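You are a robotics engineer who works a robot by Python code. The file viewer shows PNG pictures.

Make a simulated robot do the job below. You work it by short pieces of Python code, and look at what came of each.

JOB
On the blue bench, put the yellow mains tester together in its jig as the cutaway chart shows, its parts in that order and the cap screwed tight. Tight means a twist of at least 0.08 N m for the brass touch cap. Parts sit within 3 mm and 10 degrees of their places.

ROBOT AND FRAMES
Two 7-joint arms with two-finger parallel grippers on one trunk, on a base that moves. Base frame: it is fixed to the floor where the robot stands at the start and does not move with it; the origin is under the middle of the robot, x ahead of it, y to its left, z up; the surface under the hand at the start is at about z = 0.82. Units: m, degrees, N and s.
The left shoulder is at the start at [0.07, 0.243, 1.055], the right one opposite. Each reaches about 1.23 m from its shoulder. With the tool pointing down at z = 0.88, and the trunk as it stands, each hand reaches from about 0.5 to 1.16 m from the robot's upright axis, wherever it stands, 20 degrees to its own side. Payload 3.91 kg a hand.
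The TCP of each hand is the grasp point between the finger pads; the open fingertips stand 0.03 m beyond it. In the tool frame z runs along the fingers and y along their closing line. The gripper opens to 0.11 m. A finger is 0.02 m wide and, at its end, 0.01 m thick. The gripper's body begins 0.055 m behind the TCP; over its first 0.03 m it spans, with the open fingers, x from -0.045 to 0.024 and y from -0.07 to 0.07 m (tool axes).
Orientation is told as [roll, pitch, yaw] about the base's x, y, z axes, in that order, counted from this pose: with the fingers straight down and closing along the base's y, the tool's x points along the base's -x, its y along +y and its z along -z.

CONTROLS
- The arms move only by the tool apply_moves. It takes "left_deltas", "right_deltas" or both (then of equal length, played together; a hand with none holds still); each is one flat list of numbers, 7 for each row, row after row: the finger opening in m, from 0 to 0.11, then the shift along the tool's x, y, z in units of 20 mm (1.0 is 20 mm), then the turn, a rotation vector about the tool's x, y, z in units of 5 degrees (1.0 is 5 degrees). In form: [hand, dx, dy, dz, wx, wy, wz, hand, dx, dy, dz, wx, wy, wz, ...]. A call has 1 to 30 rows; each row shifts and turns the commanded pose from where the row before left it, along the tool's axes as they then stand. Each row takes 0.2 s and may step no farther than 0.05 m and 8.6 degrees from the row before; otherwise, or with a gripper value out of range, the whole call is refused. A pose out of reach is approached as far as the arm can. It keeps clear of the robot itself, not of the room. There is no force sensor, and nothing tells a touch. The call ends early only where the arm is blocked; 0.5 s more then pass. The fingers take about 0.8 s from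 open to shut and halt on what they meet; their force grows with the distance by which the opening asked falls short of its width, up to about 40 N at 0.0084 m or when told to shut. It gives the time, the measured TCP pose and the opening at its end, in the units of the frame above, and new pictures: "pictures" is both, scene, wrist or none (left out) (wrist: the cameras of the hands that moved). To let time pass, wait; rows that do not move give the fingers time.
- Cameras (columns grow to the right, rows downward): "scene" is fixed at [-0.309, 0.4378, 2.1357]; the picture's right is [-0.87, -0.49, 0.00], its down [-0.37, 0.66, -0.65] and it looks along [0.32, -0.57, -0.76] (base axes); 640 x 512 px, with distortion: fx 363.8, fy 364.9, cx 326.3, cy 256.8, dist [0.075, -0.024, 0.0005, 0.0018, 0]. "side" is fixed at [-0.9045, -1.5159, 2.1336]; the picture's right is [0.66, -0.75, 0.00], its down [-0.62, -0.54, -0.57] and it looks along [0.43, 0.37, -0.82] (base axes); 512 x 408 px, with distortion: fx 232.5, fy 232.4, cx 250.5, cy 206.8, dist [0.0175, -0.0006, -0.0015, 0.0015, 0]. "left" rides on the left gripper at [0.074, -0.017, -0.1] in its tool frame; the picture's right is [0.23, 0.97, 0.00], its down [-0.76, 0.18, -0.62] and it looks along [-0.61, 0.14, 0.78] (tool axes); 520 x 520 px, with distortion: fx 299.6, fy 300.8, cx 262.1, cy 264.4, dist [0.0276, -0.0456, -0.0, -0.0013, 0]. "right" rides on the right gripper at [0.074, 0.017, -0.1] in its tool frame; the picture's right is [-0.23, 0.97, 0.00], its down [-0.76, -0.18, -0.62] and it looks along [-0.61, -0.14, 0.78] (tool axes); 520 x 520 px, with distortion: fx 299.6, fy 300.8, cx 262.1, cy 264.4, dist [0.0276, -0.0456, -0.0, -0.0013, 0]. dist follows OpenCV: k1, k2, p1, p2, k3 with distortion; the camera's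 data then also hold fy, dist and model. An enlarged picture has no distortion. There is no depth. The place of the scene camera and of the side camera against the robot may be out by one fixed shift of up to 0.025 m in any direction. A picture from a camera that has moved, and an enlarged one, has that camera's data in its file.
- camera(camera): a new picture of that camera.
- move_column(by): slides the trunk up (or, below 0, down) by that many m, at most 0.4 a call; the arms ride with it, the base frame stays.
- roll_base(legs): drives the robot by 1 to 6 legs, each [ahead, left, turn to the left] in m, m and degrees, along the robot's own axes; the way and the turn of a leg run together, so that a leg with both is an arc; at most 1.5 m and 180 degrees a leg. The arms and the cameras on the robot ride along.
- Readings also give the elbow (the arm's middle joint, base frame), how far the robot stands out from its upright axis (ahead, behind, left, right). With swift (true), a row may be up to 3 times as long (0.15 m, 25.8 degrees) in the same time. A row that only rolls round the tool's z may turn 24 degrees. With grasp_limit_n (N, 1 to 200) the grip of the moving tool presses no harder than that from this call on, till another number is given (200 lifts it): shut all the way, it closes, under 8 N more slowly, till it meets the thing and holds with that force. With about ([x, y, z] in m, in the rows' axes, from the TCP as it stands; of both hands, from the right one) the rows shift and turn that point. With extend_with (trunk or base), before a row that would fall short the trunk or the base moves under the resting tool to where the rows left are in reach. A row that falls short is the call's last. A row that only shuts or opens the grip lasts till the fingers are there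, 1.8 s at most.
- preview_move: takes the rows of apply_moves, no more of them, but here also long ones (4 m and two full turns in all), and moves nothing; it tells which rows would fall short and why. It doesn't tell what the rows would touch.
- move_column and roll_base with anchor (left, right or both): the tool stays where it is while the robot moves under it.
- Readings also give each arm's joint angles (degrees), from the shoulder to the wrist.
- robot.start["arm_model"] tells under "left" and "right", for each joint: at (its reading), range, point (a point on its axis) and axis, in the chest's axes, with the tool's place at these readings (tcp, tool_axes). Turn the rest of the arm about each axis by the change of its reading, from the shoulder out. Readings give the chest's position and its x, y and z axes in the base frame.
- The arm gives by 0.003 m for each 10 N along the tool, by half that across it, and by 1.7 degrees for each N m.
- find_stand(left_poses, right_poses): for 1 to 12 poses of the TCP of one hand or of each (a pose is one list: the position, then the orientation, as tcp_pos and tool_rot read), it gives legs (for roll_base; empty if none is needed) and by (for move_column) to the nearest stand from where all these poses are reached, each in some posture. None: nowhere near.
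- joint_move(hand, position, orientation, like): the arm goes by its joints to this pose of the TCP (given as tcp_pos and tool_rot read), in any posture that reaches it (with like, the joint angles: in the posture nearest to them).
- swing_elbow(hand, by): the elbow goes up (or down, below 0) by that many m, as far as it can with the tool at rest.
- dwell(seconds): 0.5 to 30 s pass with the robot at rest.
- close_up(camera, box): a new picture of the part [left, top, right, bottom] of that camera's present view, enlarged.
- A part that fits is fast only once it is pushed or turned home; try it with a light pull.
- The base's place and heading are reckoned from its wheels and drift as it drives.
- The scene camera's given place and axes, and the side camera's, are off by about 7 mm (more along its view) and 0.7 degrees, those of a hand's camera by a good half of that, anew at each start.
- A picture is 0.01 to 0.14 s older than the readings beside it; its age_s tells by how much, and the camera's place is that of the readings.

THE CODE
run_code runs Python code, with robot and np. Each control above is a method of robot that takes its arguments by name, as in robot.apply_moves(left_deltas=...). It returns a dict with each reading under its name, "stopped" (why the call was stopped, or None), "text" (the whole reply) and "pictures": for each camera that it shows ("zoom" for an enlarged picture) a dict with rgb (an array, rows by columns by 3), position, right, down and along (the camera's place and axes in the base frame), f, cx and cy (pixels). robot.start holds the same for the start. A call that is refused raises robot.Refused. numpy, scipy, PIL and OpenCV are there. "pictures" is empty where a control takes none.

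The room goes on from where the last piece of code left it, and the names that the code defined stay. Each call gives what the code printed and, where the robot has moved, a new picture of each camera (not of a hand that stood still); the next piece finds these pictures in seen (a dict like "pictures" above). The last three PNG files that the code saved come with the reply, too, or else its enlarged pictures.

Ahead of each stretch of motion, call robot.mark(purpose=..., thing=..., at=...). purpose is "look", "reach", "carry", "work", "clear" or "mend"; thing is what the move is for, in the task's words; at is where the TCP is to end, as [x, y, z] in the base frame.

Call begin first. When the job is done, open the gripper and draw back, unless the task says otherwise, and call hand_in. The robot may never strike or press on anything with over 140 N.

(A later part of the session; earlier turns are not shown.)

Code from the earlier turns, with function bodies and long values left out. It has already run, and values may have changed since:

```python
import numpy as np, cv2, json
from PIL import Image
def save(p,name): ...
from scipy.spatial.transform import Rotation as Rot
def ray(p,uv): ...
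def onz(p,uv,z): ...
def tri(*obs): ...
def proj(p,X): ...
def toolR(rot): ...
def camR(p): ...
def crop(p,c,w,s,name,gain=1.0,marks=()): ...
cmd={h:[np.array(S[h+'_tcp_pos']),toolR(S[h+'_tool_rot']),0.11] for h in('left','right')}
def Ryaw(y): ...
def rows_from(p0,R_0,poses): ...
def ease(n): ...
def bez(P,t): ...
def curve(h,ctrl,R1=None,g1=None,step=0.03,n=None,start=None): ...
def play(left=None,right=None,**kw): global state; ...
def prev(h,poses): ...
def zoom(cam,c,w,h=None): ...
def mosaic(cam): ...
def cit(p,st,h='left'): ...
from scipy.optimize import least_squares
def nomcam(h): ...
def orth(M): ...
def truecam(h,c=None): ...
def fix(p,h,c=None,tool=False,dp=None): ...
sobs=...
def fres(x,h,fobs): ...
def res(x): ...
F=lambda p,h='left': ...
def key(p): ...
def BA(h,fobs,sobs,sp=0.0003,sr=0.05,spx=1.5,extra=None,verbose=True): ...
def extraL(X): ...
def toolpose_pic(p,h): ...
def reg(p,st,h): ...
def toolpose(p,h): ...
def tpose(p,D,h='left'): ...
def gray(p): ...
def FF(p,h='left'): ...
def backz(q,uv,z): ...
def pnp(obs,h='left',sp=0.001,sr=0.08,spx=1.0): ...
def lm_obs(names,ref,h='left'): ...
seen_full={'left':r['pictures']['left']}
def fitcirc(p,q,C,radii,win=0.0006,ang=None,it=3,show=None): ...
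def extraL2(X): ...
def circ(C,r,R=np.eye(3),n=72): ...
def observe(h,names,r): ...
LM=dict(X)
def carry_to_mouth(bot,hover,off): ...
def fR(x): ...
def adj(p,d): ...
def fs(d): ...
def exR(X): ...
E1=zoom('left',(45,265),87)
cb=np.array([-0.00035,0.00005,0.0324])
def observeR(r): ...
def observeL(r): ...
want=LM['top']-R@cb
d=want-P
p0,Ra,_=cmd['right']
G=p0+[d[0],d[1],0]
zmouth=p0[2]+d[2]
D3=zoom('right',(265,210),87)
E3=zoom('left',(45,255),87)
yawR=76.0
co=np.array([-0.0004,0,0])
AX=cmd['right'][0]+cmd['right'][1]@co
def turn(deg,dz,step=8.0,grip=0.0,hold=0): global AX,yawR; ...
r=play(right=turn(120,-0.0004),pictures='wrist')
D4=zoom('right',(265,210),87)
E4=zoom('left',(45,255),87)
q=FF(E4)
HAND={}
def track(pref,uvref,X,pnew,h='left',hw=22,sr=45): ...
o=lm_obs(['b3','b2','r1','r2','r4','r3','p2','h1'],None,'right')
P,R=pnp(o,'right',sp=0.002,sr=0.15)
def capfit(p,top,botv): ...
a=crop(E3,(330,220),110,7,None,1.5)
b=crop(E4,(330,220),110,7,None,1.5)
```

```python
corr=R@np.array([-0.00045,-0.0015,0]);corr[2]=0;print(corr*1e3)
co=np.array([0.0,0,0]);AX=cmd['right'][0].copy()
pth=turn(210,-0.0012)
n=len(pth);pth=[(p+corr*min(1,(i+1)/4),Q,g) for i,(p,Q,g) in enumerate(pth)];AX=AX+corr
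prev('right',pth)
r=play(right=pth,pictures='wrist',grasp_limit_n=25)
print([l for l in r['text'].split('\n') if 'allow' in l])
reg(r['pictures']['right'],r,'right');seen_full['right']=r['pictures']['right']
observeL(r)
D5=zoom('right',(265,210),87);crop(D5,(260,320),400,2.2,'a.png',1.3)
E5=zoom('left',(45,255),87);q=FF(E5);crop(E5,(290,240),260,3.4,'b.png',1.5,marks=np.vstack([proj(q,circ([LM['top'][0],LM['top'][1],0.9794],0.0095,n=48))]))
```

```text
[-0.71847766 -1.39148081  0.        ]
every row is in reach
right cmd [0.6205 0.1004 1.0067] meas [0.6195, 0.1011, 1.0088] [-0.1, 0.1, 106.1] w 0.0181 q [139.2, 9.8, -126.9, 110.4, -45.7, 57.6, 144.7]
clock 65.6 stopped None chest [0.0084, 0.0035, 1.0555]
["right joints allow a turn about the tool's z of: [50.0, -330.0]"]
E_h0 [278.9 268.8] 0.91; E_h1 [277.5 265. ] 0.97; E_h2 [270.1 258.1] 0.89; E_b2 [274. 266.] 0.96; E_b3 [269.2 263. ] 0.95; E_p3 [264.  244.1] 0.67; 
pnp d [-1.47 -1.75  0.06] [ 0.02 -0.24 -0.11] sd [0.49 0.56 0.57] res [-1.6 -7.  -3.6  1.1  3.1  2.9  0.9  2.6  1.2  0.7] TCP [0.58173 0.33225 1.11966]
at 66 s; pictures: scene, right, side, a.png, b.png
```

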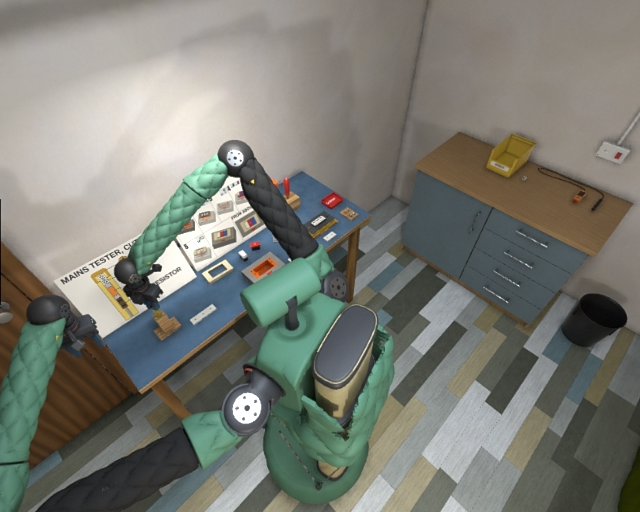

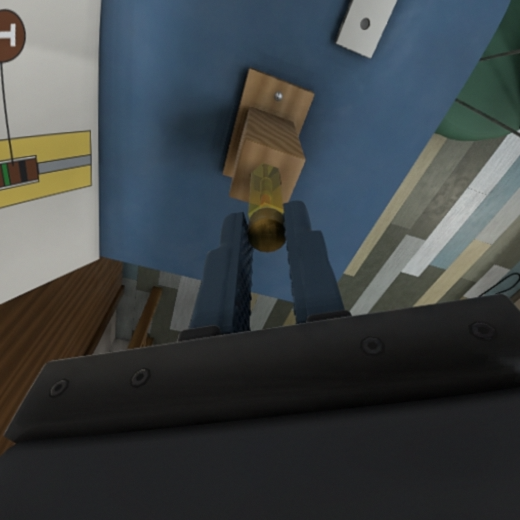

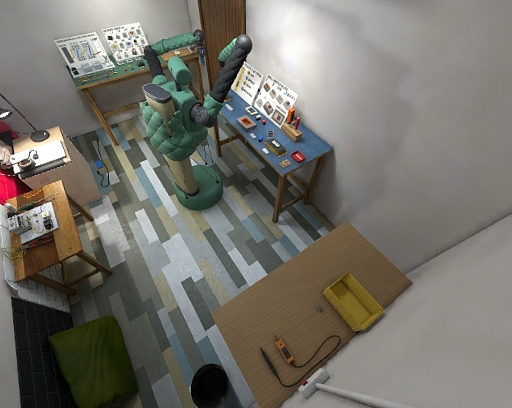

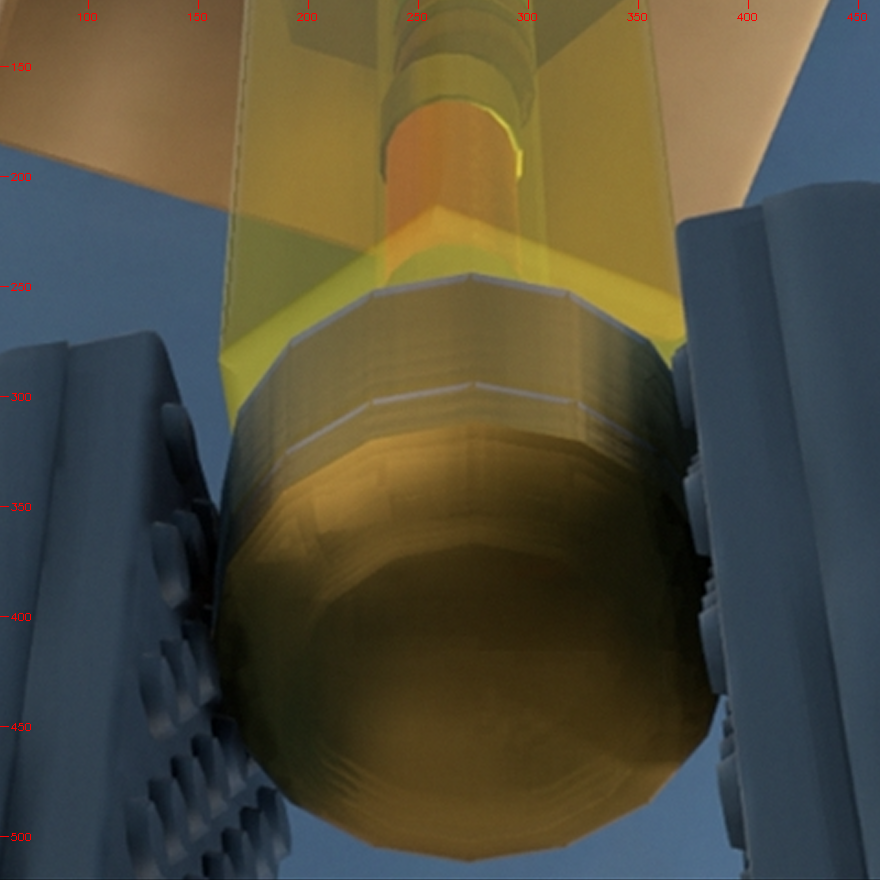

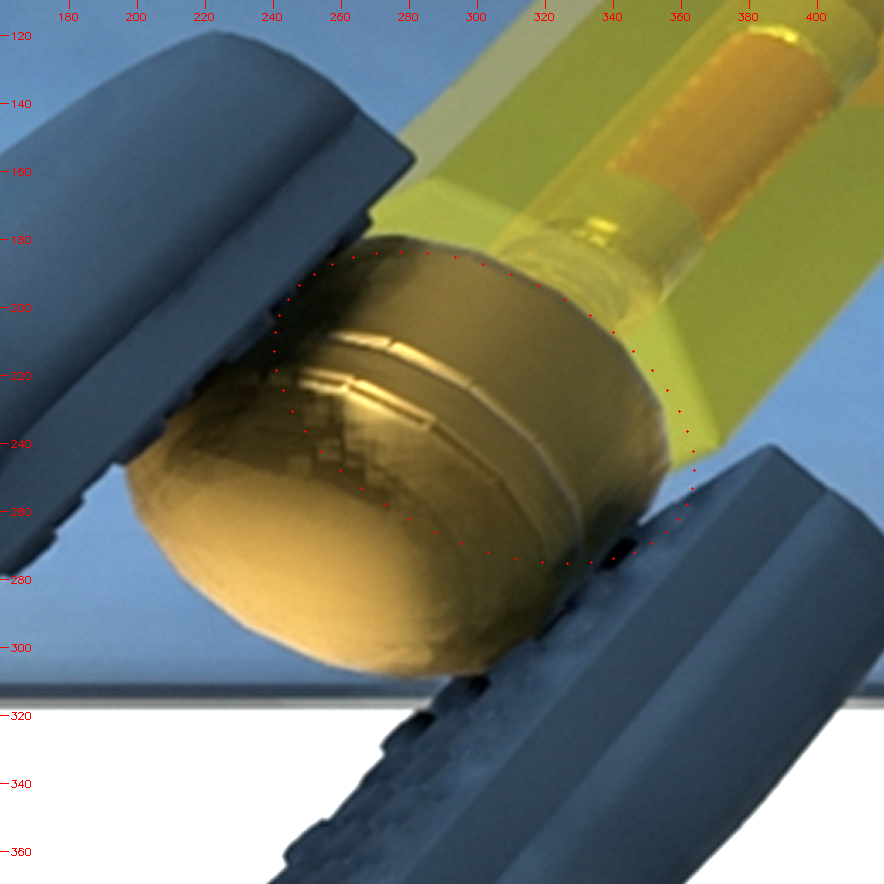

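```python
capfit(D5,{3:(228,319),4:(275,311.5),9:(381,452),10:(356,484),11:(317,504),12:(273,511),13:(229,504),14:(193,484)},{2:(191,276),3:(229,252.5),4:(274,243.5),5:(319,252),6:(354,276)})
pth=turn(40,-0.0002,hold=1)
prev('right',pth)
r=play(right=pth,pictures='wrist')
print([l for l in r['text'].split('\n') if 'allow' in l])
reg(r['pictures']['right'],r,'right');seen_full['right']=r['pictures']['right']
D6=zoom('right',(265,210),87);crop(D6,(260,320),400,2.2,'a.png',1.3)
P,R=observeR(r);print('cmd-true',(cmd['right'][0]-P)*1e3,'mouth in tool',R.T@(LM['top']-P))
```

```text
[-0.24 -0.1  19.57] [ -0.1  -0.3 -77.3] [ 0.   0.4  0.3 -0.4  0.6  0.5 -1.  -0.5  0.  -0.2  0.3 -0.1  0.7 -0.
 -0.8 -0.2  0.9 -0.7  0.   0.3 -0.5  1.2 -1.2  0.6  0.6 -1.  -0.1 -0.3
 -1.6]
every row is in reach
right cmd [0.6205 0.1004 1.0065] meas [0.6191, 0.1006, 1.0092] [-0.1, -0.1, 65.8] w 0.0181 q [147.9, 2.4, -136.6, 110.5, -30.9, 49.9, 172.9]
clock 67.3 stopped None chest [0.0088, 0.0037, 1.0538]
["right joints allow a turn about the tool's z of: [10.0, -360.0]"]
Q_h3 [260.  248.1] 0.93; Q_h0 [261.9 252.1] 0.94; Q_h1 [264.2 248.2] 0.96; Q_screw [265.  254.7] 0.97; Q_b1 [264.9 255. ] 1.0; Q_r1 [267.9  74.7] 0.99; Q_r2 [257.2 -35.4] 0.0; Q_p1 [265.1 252.6] 0.89; Q_p4 [265.1 250.1] 0.97; 
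pnp d [0.64 0.36 0.97] [-0.07 -0.07  0.08] sd [0.16 0.21 0.38] res [ 3.9 -0.3  1.1  0.3 -0.7  0.7  0.2  0.4  0.   0.1 -0.7 -0.4 -1.6  0.8
 -2.2 -1.5] TCP [0.61974 0.10096 1.01017]
cmd-true [ 0.76522279 -0.51696688 -3.68053121] mouth in tool [-0.00058631 -0.00069418  0.02579938]
at 67 s; pictures: scene, right, side, a.png
```

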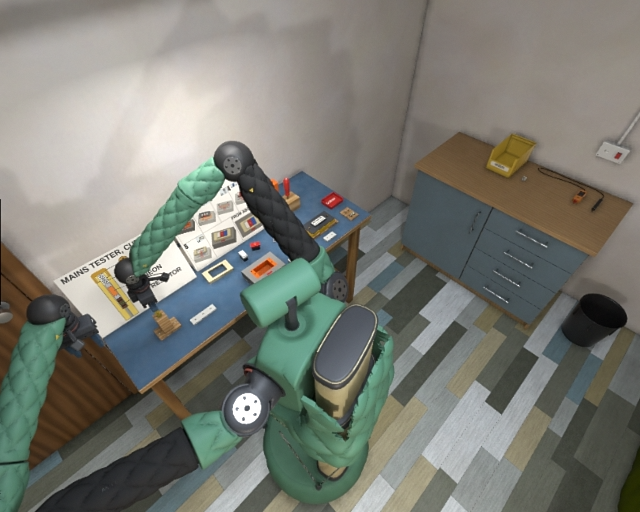

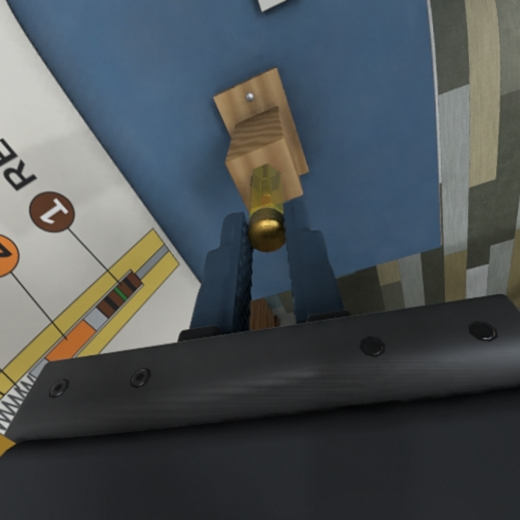

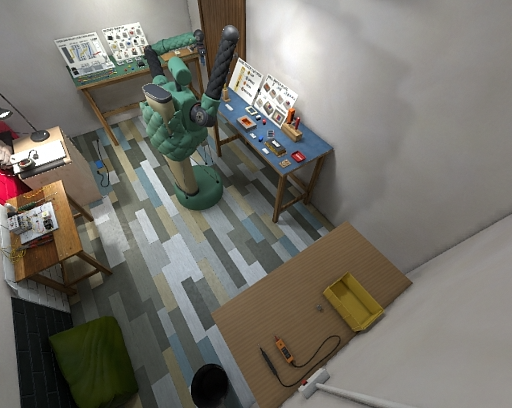

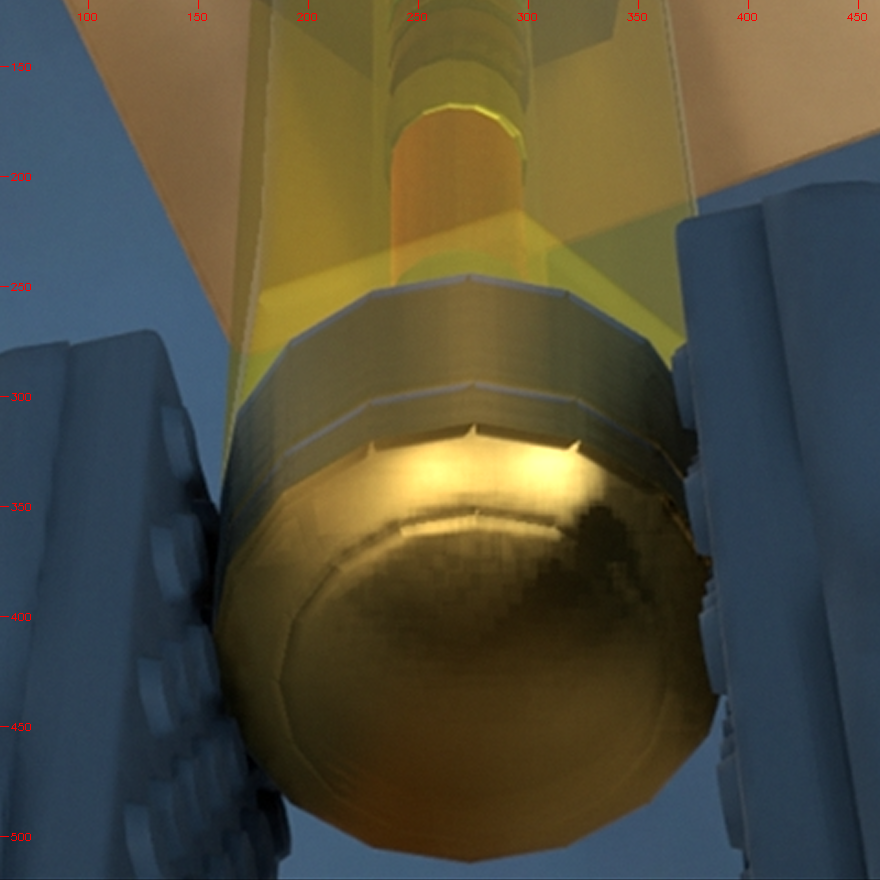

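```python
E6=zoom('left',(45,255),87)
ims=[crop(p,(335,210),120,6,None,1.5) for p in(E3,E4,E5,E6)]
Image.fromarray(np.vstack([np.hstack(ims[:2]),np.hstack(ims[2:])])).save('a.png')
crop(E1,(335,165),120,6,'b.png',1.5)
```

```text
at 67 s; pictures: a.png, b.png
```

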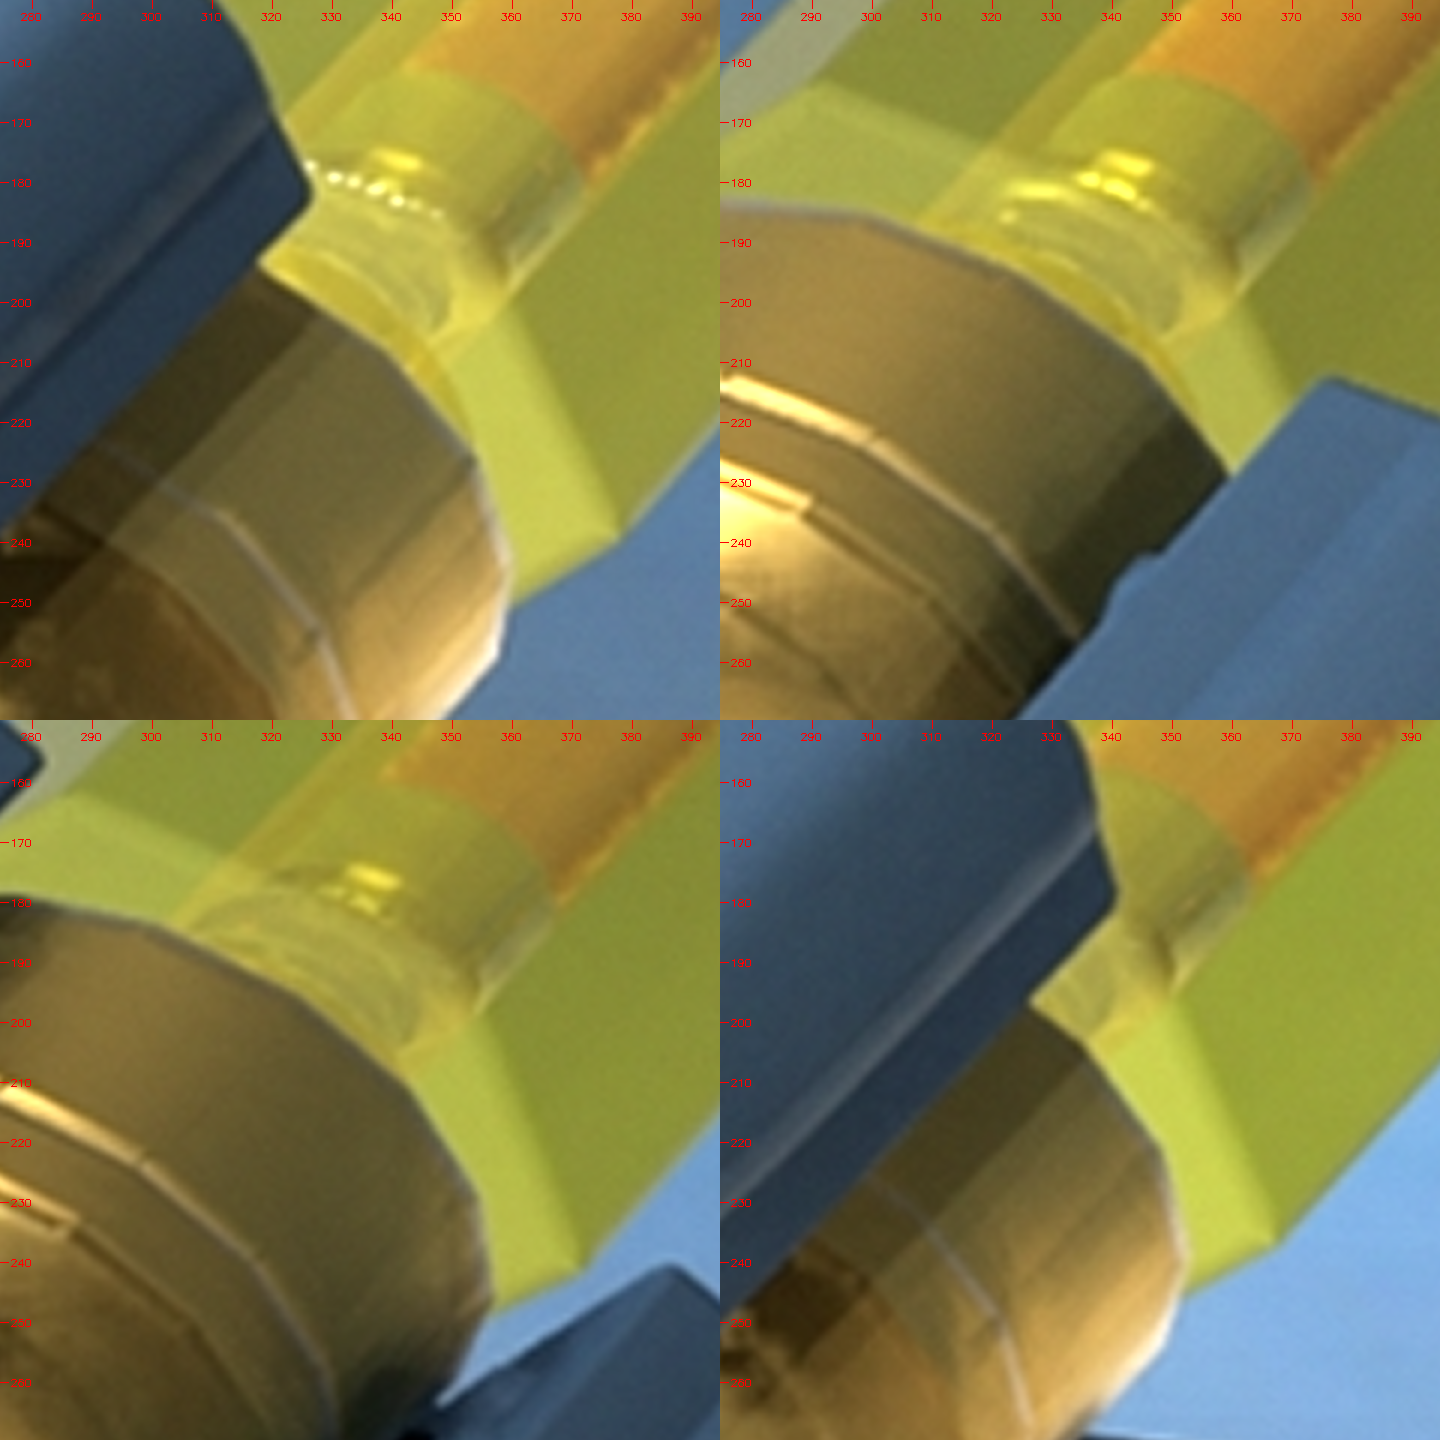

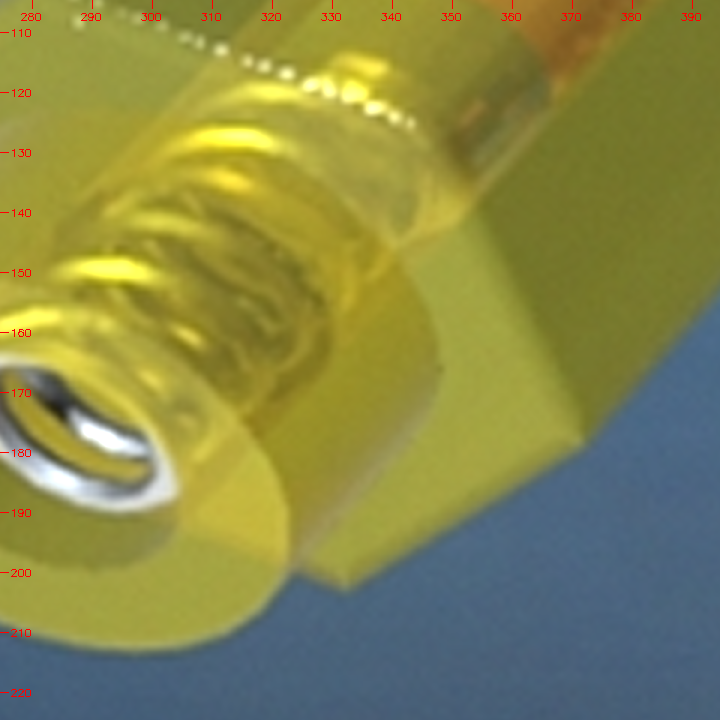

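```python
def unwind(deg,dz,dxy=(0,0),g=0.028):
    global yawR,AX
    out=[(AX.copy(),Ryaw(yawR),g)]
    AX=AX+[dxy[0],dxy[1],dz];yawR+=8;out.append((AX.copy(),Ryaw(yawR),g))
    rest=deg-8;n=int(np.ceil(rest/22.0))
    for i in range(n):
        yawR+=rest/n;out.append((AX.copy(),Ryaw(yawR),g))
    return out
sv=(yawR,AX.copy())
pth=unwind(352,0.0024,(0.0005,0.0002))
prev('right',pth)
```

```text
every row is in reach
at 67 s; pictures: scene, side
```

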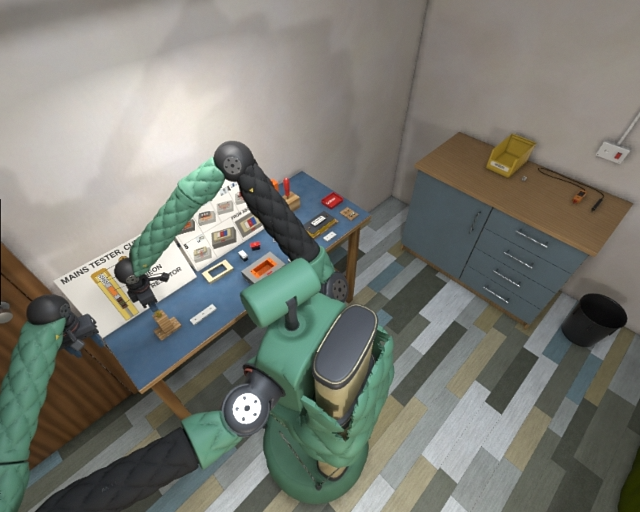

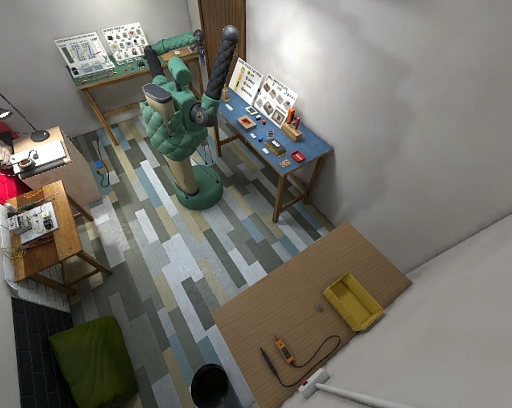

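```python
yawR,AX=sv[0],sv[1].copy()
pth=unwind(352,0.0024,(0.0005,0.0002),g=0.036)
robot.mark(purpose='reach',thing='brass touch cap',at=[0.6207,0.1012,1.0112])
r=play(right=pth+[pth[-1]],pictures='wrist')
print([l for l in r['text'].split('\n') if 'allow' in l or 'right_elbow' in l])
P,R=observeR(r);print('cmd-true',(cmd['right'][0]-P)*1e3,'mouth in tool',R.T@(LM['top']-P))
D7=zoom('right',(265,210),87);crop(D7,(260,320),400,2.2,'a.png',1.3)
observeL(r)
E7=zoom('left',(45,255),87);q=FF(E7);crop(E7,(290,240),260,3.4,'b.png',1.5,marks=np.vstack([proj(q,circ([LM['top'][0],LM['top'][1],0.9799],0.0095,n=48))]))
```

```text
right cmd [0.621  0.1006 1.0089] meas [0.6206, 0.1018, 1.011] [-0.1, 0.1, 58.0] w 0.0361 q [105.0, 20.8, -89.1, 110.3, -75.3, 90.9, -148.3]
clock 71.9 stopped None chest [0.0092, 0.0028, 1.0565]
['right_elbow: [0.5722, -0.3982, 1.1909]', "right joints allow a turn about the tool's z of: [360.0, -20.0]"]
Q_h3 [265.2 260.3] 0.95; Q_h0 [263.6 258. ] 0.96; Q_h1 [260.9 261.8] 0.97; Q_screw [262.  262.8] 0.98; Q_b1 [263.2 264.5] 0.99; Q_r1 [264.2  87.1] 0.99; Q_r2 [261.4 -76.2] 0.0; Q_p1 [261.6 259. ] 0.93; Q_p4 [268.1 263.2] 0.97; 
pnp d [-0.1  -0.68  1.31] [ 0.05 -0.05 -0.03] sd [0.18 0.2  0.39] res [ 1.6  0.4  1.1  1.   0.4 -0.   0.1 -0.3  0.7  0.7 -0.9  0.  -0.3  1.2
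 -2.6 -3. ] TCP [0.6205  0.10112 1.01231]
cmd-true [ 0.50876462 -0.4704355  -3.4192848 ] mouth in tool [-2.36056446e-04 -8.49542935e-05  2.79343677e-02]
E_h0 [273.3 263.2] 0.99; E_h1 [271.3 262.2] 0.99; E_h2 [269.5 263.2] 0.98; E_b2 [273.9 266.3] 1.0; E_b3 [268.8 262.6] 0.99; E_p3 [269.9 259.5] 0.93; 
pnp d [-0.52 -0.83  0.63] [-0.05  0.02 -0.  ] sd [0.49 0.54 0.54] res [ 0.3  0.3 -1.   0.  -0.2 -0.1  0.   0.1  0.1 -0.   0.6 -0.3] TCP [0.58288 0.33307 1.12013]
at 72 s; pictures: scene, right, side, a.png, b.png
```

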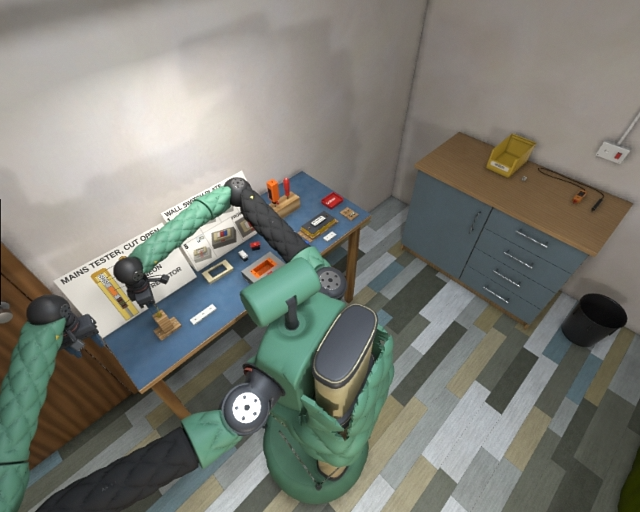

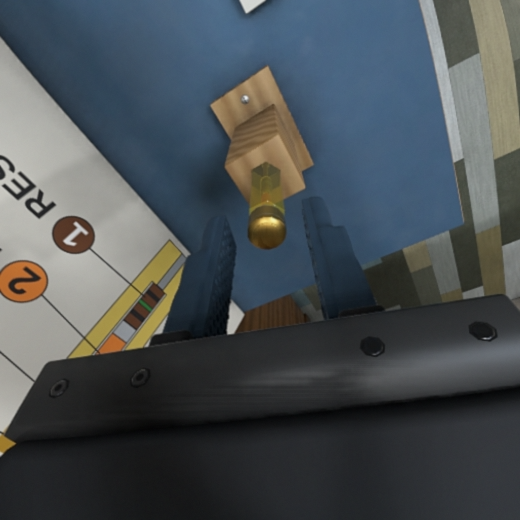

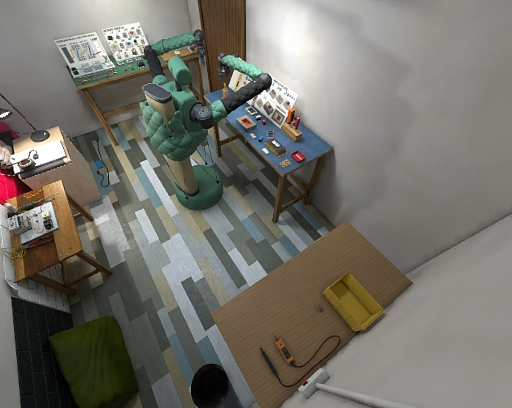

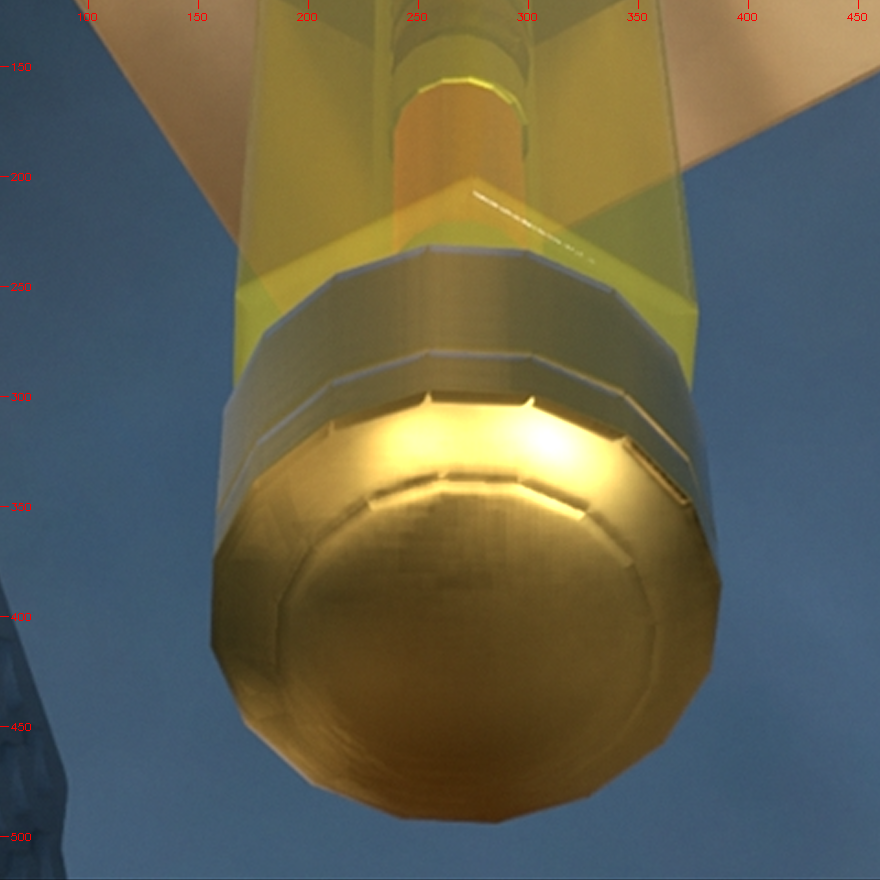

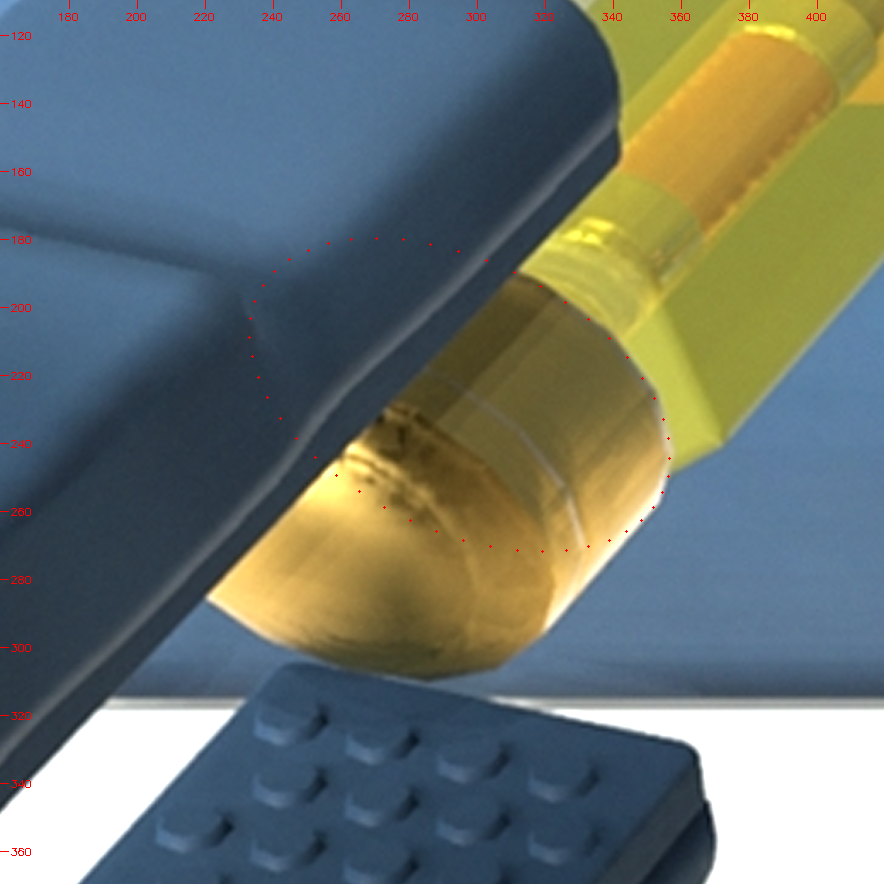

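```python
robot.mark(purpose='work',thing='brass touch cap',at=[0.6207,0.1012,1.0105])
x7=capfit(D7,{2:(211,312),3:(255,298.5),4:(302,300),5:(344,318),8:(388,386),9:(384,424),10:(362,457),11:(329,482),12:(286,494),13:(243,492),14:(201,476),15:(171,448)},{2:(212,244),3:(255,231),4:(300,233.5),5:(339,251)})
pth=[(AX.copy(),Ryaw(yawR),0.0)]+turn(184,-0.0012)
r=play(right=pth,pictures='wrist',grasp_limit_n=25)
reg(r['pictures']['right'],r,'right');seen_full['right']=r['pictures']['right']
D8=zoom('right',(265,210),87);crop(D8,(260,320),400,2.2,'a.png',1.3)
observeL(r)
E8=zoom('left',(45,255),87);q=FF(E8);crop(E8,(290,240),260,3.4,'b.png',1.5,marks=np.vstack([proj(q,circ([LM['top'][0],LM['top'][1],0.979],0.0095,n=48))]))
```

```text
[-1.33  1.03 23.46] [  1.2   0.7 -74. ] [  0.7  11.6  -3.1   3.8  -3.5  -4.   -0.5 -12.3  16.6  15.1   7.1  13.3
   1.    9.5  -4.2   3.1  -4.3  -3.4  -3.2  -9.5   3.6 -14.4  10.4 -17.5
  -1.7  13.1  -6.8   5.6  -7.9  -3.   -4.3 -11.1   1.2   0.7   2.3]
right cmd [0.621  0.1006 1.0077] meas [0.6192, 0.1018, 1.0102] [0.3, 0.1, -126.2] w 0.0179 q [122.1, 18.4, -107.7, 110.3, -63.7, 74.4, 29.8]
clock 78.0 stopped None chest [0.0092, 0.0028, 1.0533]
E_h0 [273.6 262.8] 0.96; E_h1 [273.9 262.8] 0.99; E_h2 [270.3 262.8] 0.98; E_b2 [274.2 266.2] 0.99; E_b3 [269.2 262.7] 0.99; E_p3 [270.7 259.1] 0.98; 
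pnp d [-0.62 -0.84  0.82] [-0.03 -0.    0.01] sd [0.49 0.54 0.54] res [ 1.1  0.5 -2.5 -0.7  0.1  0.2  0.3  0.2  0.2 -0.1  0.8 -0.1] TCP [0.58268 0.33296 1.12042]
at 78 s; pictures: scene, right, side, a.png, b.png
```

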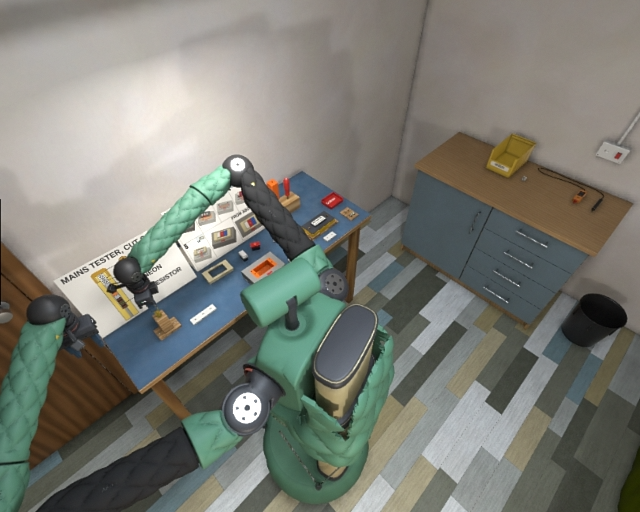

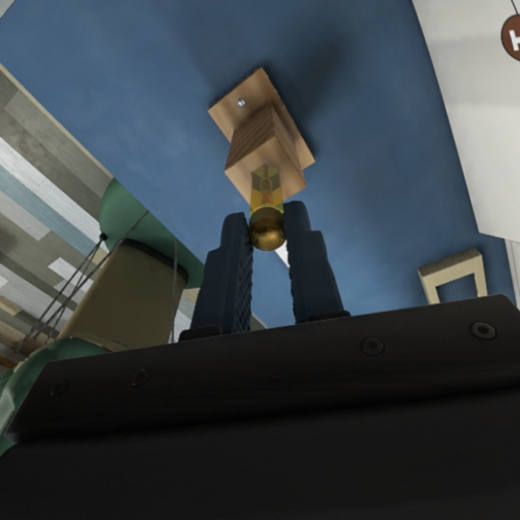

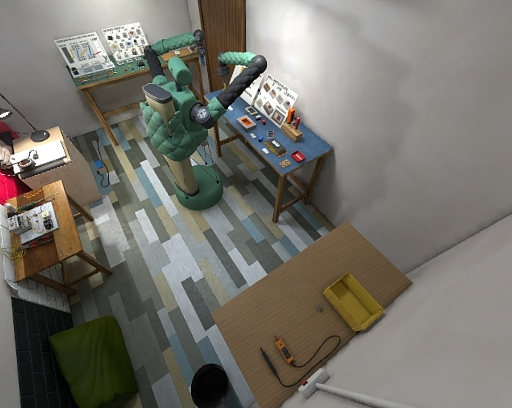

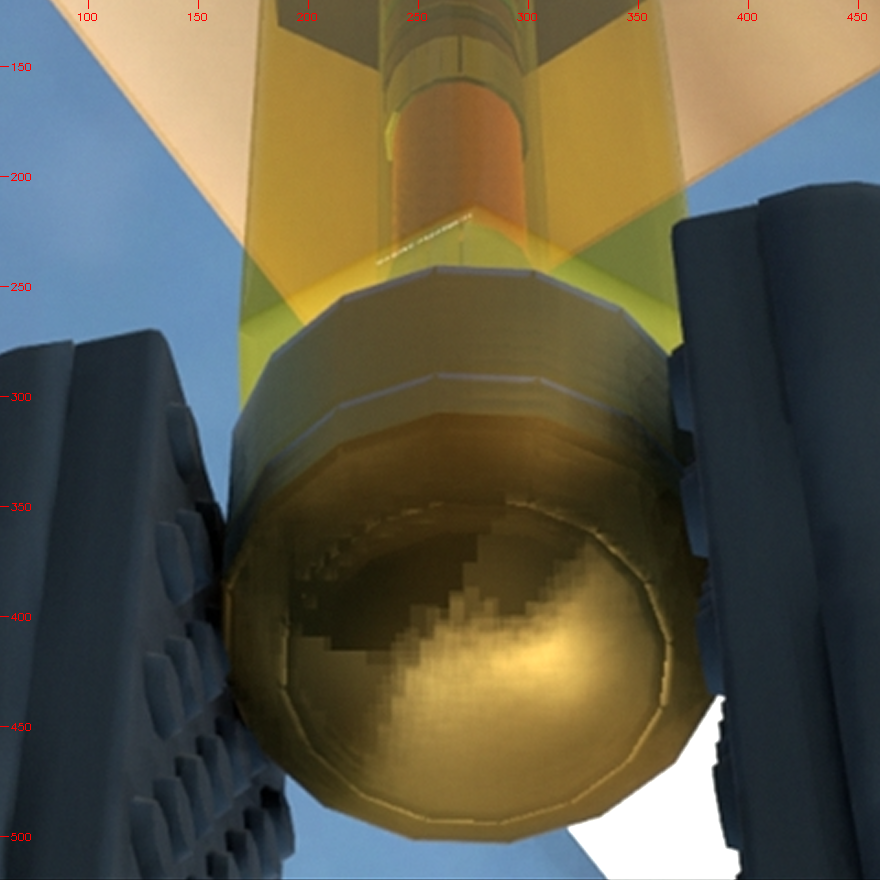

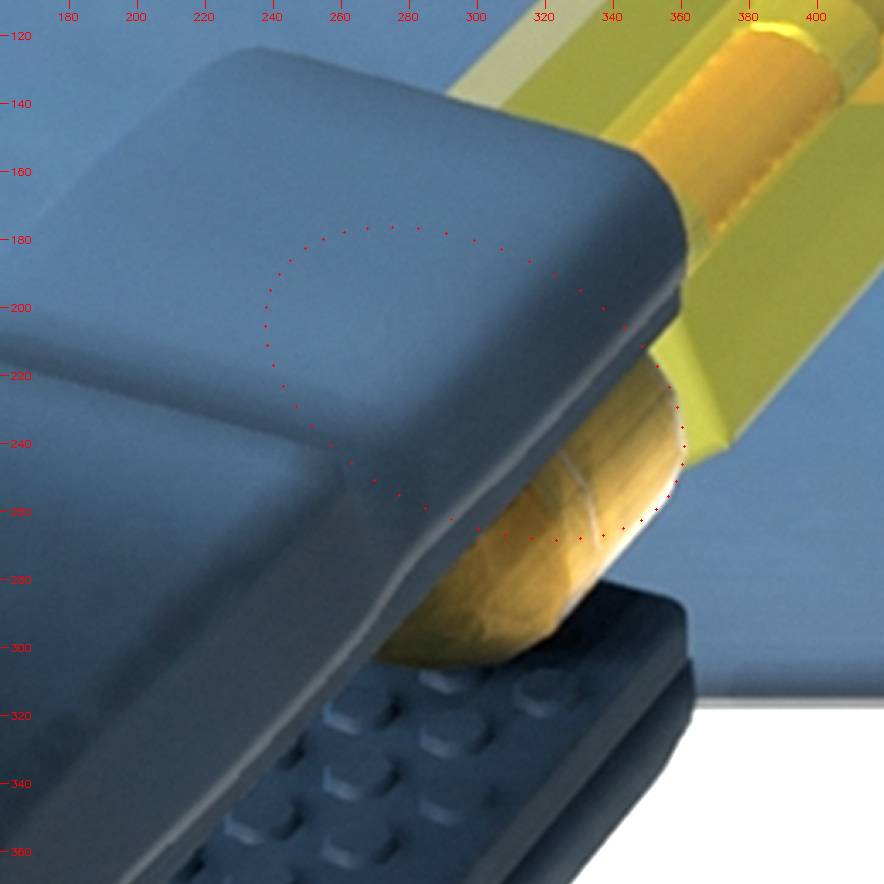

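```python
pth=turn(168.75,-0.0007,hold=1)
r=play(right=pth,pictures='wrist')
print([l for l in r['text'].split('\n') if 'allow' in l])
P,R=observeR(r);print('cmd-true',(cmd['right'][0]-P)*1e3,'mouth in tool',R.T@(LM['top']-P))
D9=zoom('right',(265,210),87);crop(D9,(260,320),400,2.2,'a.png',1.3)
observeL(r)
E9=zoom('left',(45,255),87);q=FF(E9);crop(E9,(290,240),260,3.4,'b.png',1.5,marks=np.vstack([proj(q,circ([LM['top'][0],LM['top'][1],0.9783],0.0095,n=48))]))
```

```text
right cmd [0.621  0.1006 1.007 ] meas [0.621, 0.1026, 1.0103] [-0.3, 0.0, 64.9] w 0.0179 q [148.3, 1.7, -137.2, 110.4, -30.1, 49.7, 173.1]
clock 83.4 stopped None chest [0.0065, 0.0045, 1.0538]
["right joints allow a turn about the tool's z of: [10.0, -360.0]"]
Q_h3 [256.9 272.9] 0.88; Q_h0 [262.7 274.9] 0.95; Q_h1 [260.8 270.6] 0.96; Q_screw [259.2 268.8] 0.97; Q_b1 [265.5 273.4] 0.99; Q_r1 [261.1  69.3] 0.99; Q_r2 [257.2 -53.3] 0.0; Q_p1 [264.1 274. ] 0.89; Q_p4 [267.2 272.8] 0.97; 
pnp d [ 0.39 -0.41  1.46] [ 0.05 -0.02  0.01] sd [0.16 0.21 0.39] res [ 3.1 -0.1  1.5  0.8 -0.7  0.4  0.4  0.7  0.3  0.3 -0.7 -0.6 -1.3  0.9
 -2.4 -2.3] TCP [0.6201  0.10125 1.0105 ]
cmd-true [ 0.91217146 -0.60163343 -3.51422769] mouth in tool [-0.00018509 -0.00041193  0.02613311]
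E_h0 [273.3 263.4] 0.96; E_h1 [278.7 263.1] 0.99; E_h2 [269.4 262.7] 0.98; E_b2 [273.7 266.5] 0.99; E_b3 [268.8 263. ] 0.99; E_p3 [265.7 250.9] 0.66; 
pnp d [-0.72 -0.9   0.79] [-0.03  0.   -0.02] sd [0.49 0.57 0.57] res [ 0.8  0.3 -1.9 -0.7  0.5  0.6  0.4  0.2  0.2 -0.3] TCP [0.58278 0.333   1.12029]
at 83 s; pictures: scene, right, side, a.png, b.png
```

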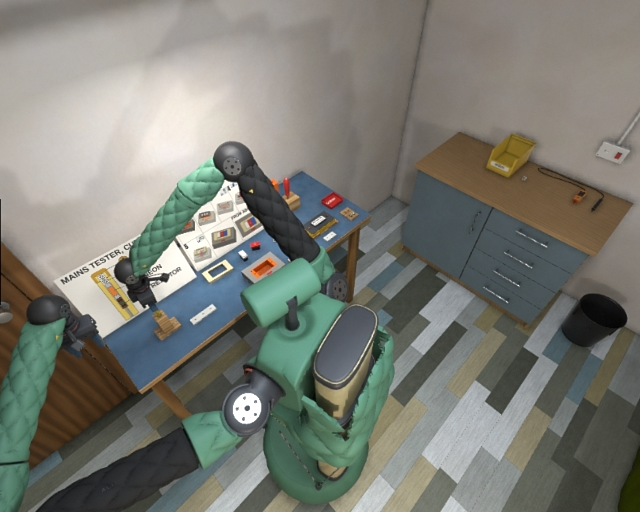

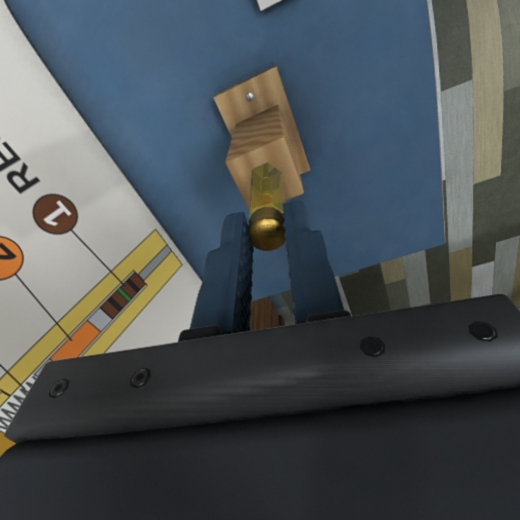

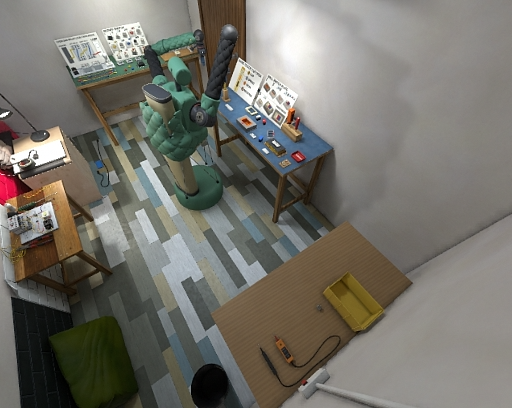

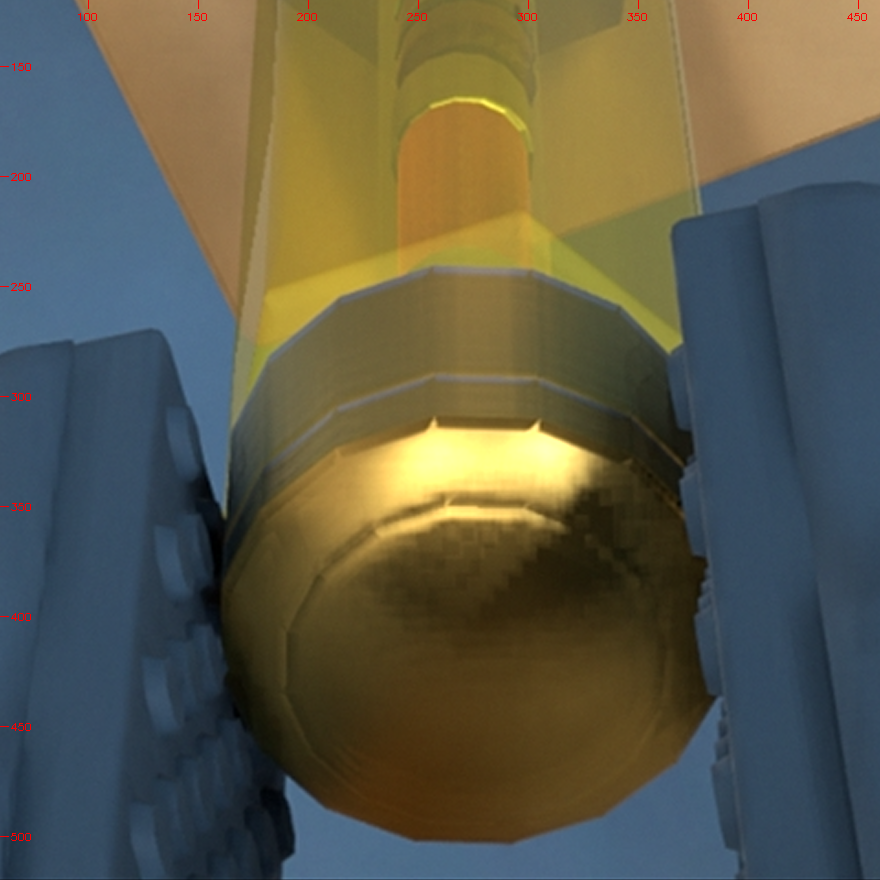

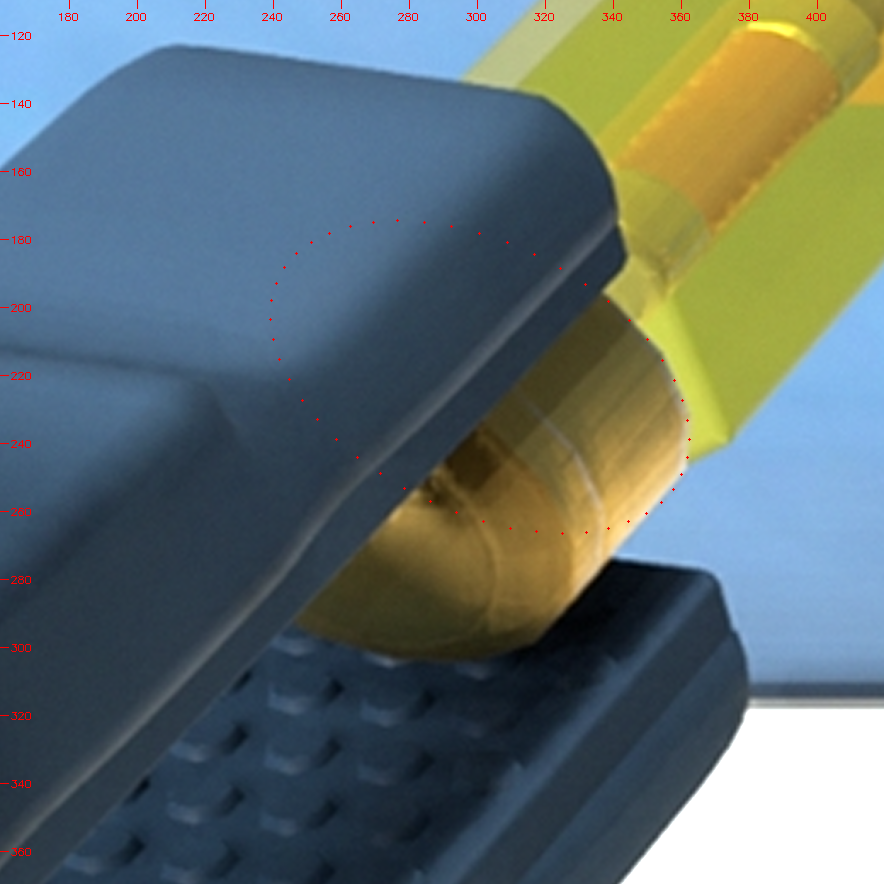

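```python
pth=unwind(368,0.0,(0.0002,0.0),g=0.036)
rr=robot.preview_move(right_deltas=rows_from(cmd['right'][0],cmd['right'][1],pth));print(rr['text'])
assert 'every row' in rr['text']
robot.mark(purpose='reach',thing='brass touch cap',at=[0.6207,0.1012,1.0105])
r=play(right=pth+[pth[-1]],pictures='wrist')
print([l for l in r['text'].split('\n') if 'allow' in l or 'right_elbow' in l])
P,R=observeR(r);print('cmd-true',(cmd['right'][0]-P)*1e3,'mouth in tool',R.T@(LM['top']-P))
D10=zoom('right',(265,210),87);crop(D10,(260,320),400,2.2,'a.png',1.3)
```

```text
every row is in reach
right cmd [0.6212 0.1006 1.007 ] meas [0.6206, 0.1027, 1.0109] [0.0, 0.0, 73.0] w 0.0357 q [104.2, 20.8, -88.3, 110.3, -75.7, 91.5, -163.3]
clock 88.1 stopped None chest [0.01, 0.0034, 1.0521]
['right_elbow: [0.5762, -0.4003, 1.1802]', "right joints allow a turn about the tool's z of: [360.0, -10.0]"]
Q_h3 [263.2 268.3] 0.99; Q_h0 [261.  266.9] 0.95; Q_h1 [264.9 267.5] 0.98; Q_screw [259.9 264.9] 0.99; Q_b1 [262.9 269.9] 1.0; Q_r1 [262.7  67.9] 1.0; Q_r2 [258.9 -11.8] 0.0; Q_p1 [261.9 267.8] 0.99; Q_p4 [259.4 267. ] 0.99; 
pnp d [-0.02 -0.49 -1.11] [-0.    0.02  0.06] sd [0.15 0.22 0.39] res [-0.1  0.3  0.1 -0.1 -0.1 -0.4  0.3  0.   0.3  0.3 -0.5 -0.3  0.1  0.6
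 -0.  -0.5] TCP [0.62058 0.10221 1.00979]
cmd-true [ 0.6260191  -1.56207572 -2.80240087] mouth in tool [ 0.00091268 -0.0004276   0.02541825]
at 88 s; pictures: scene, right, side, a.png
```

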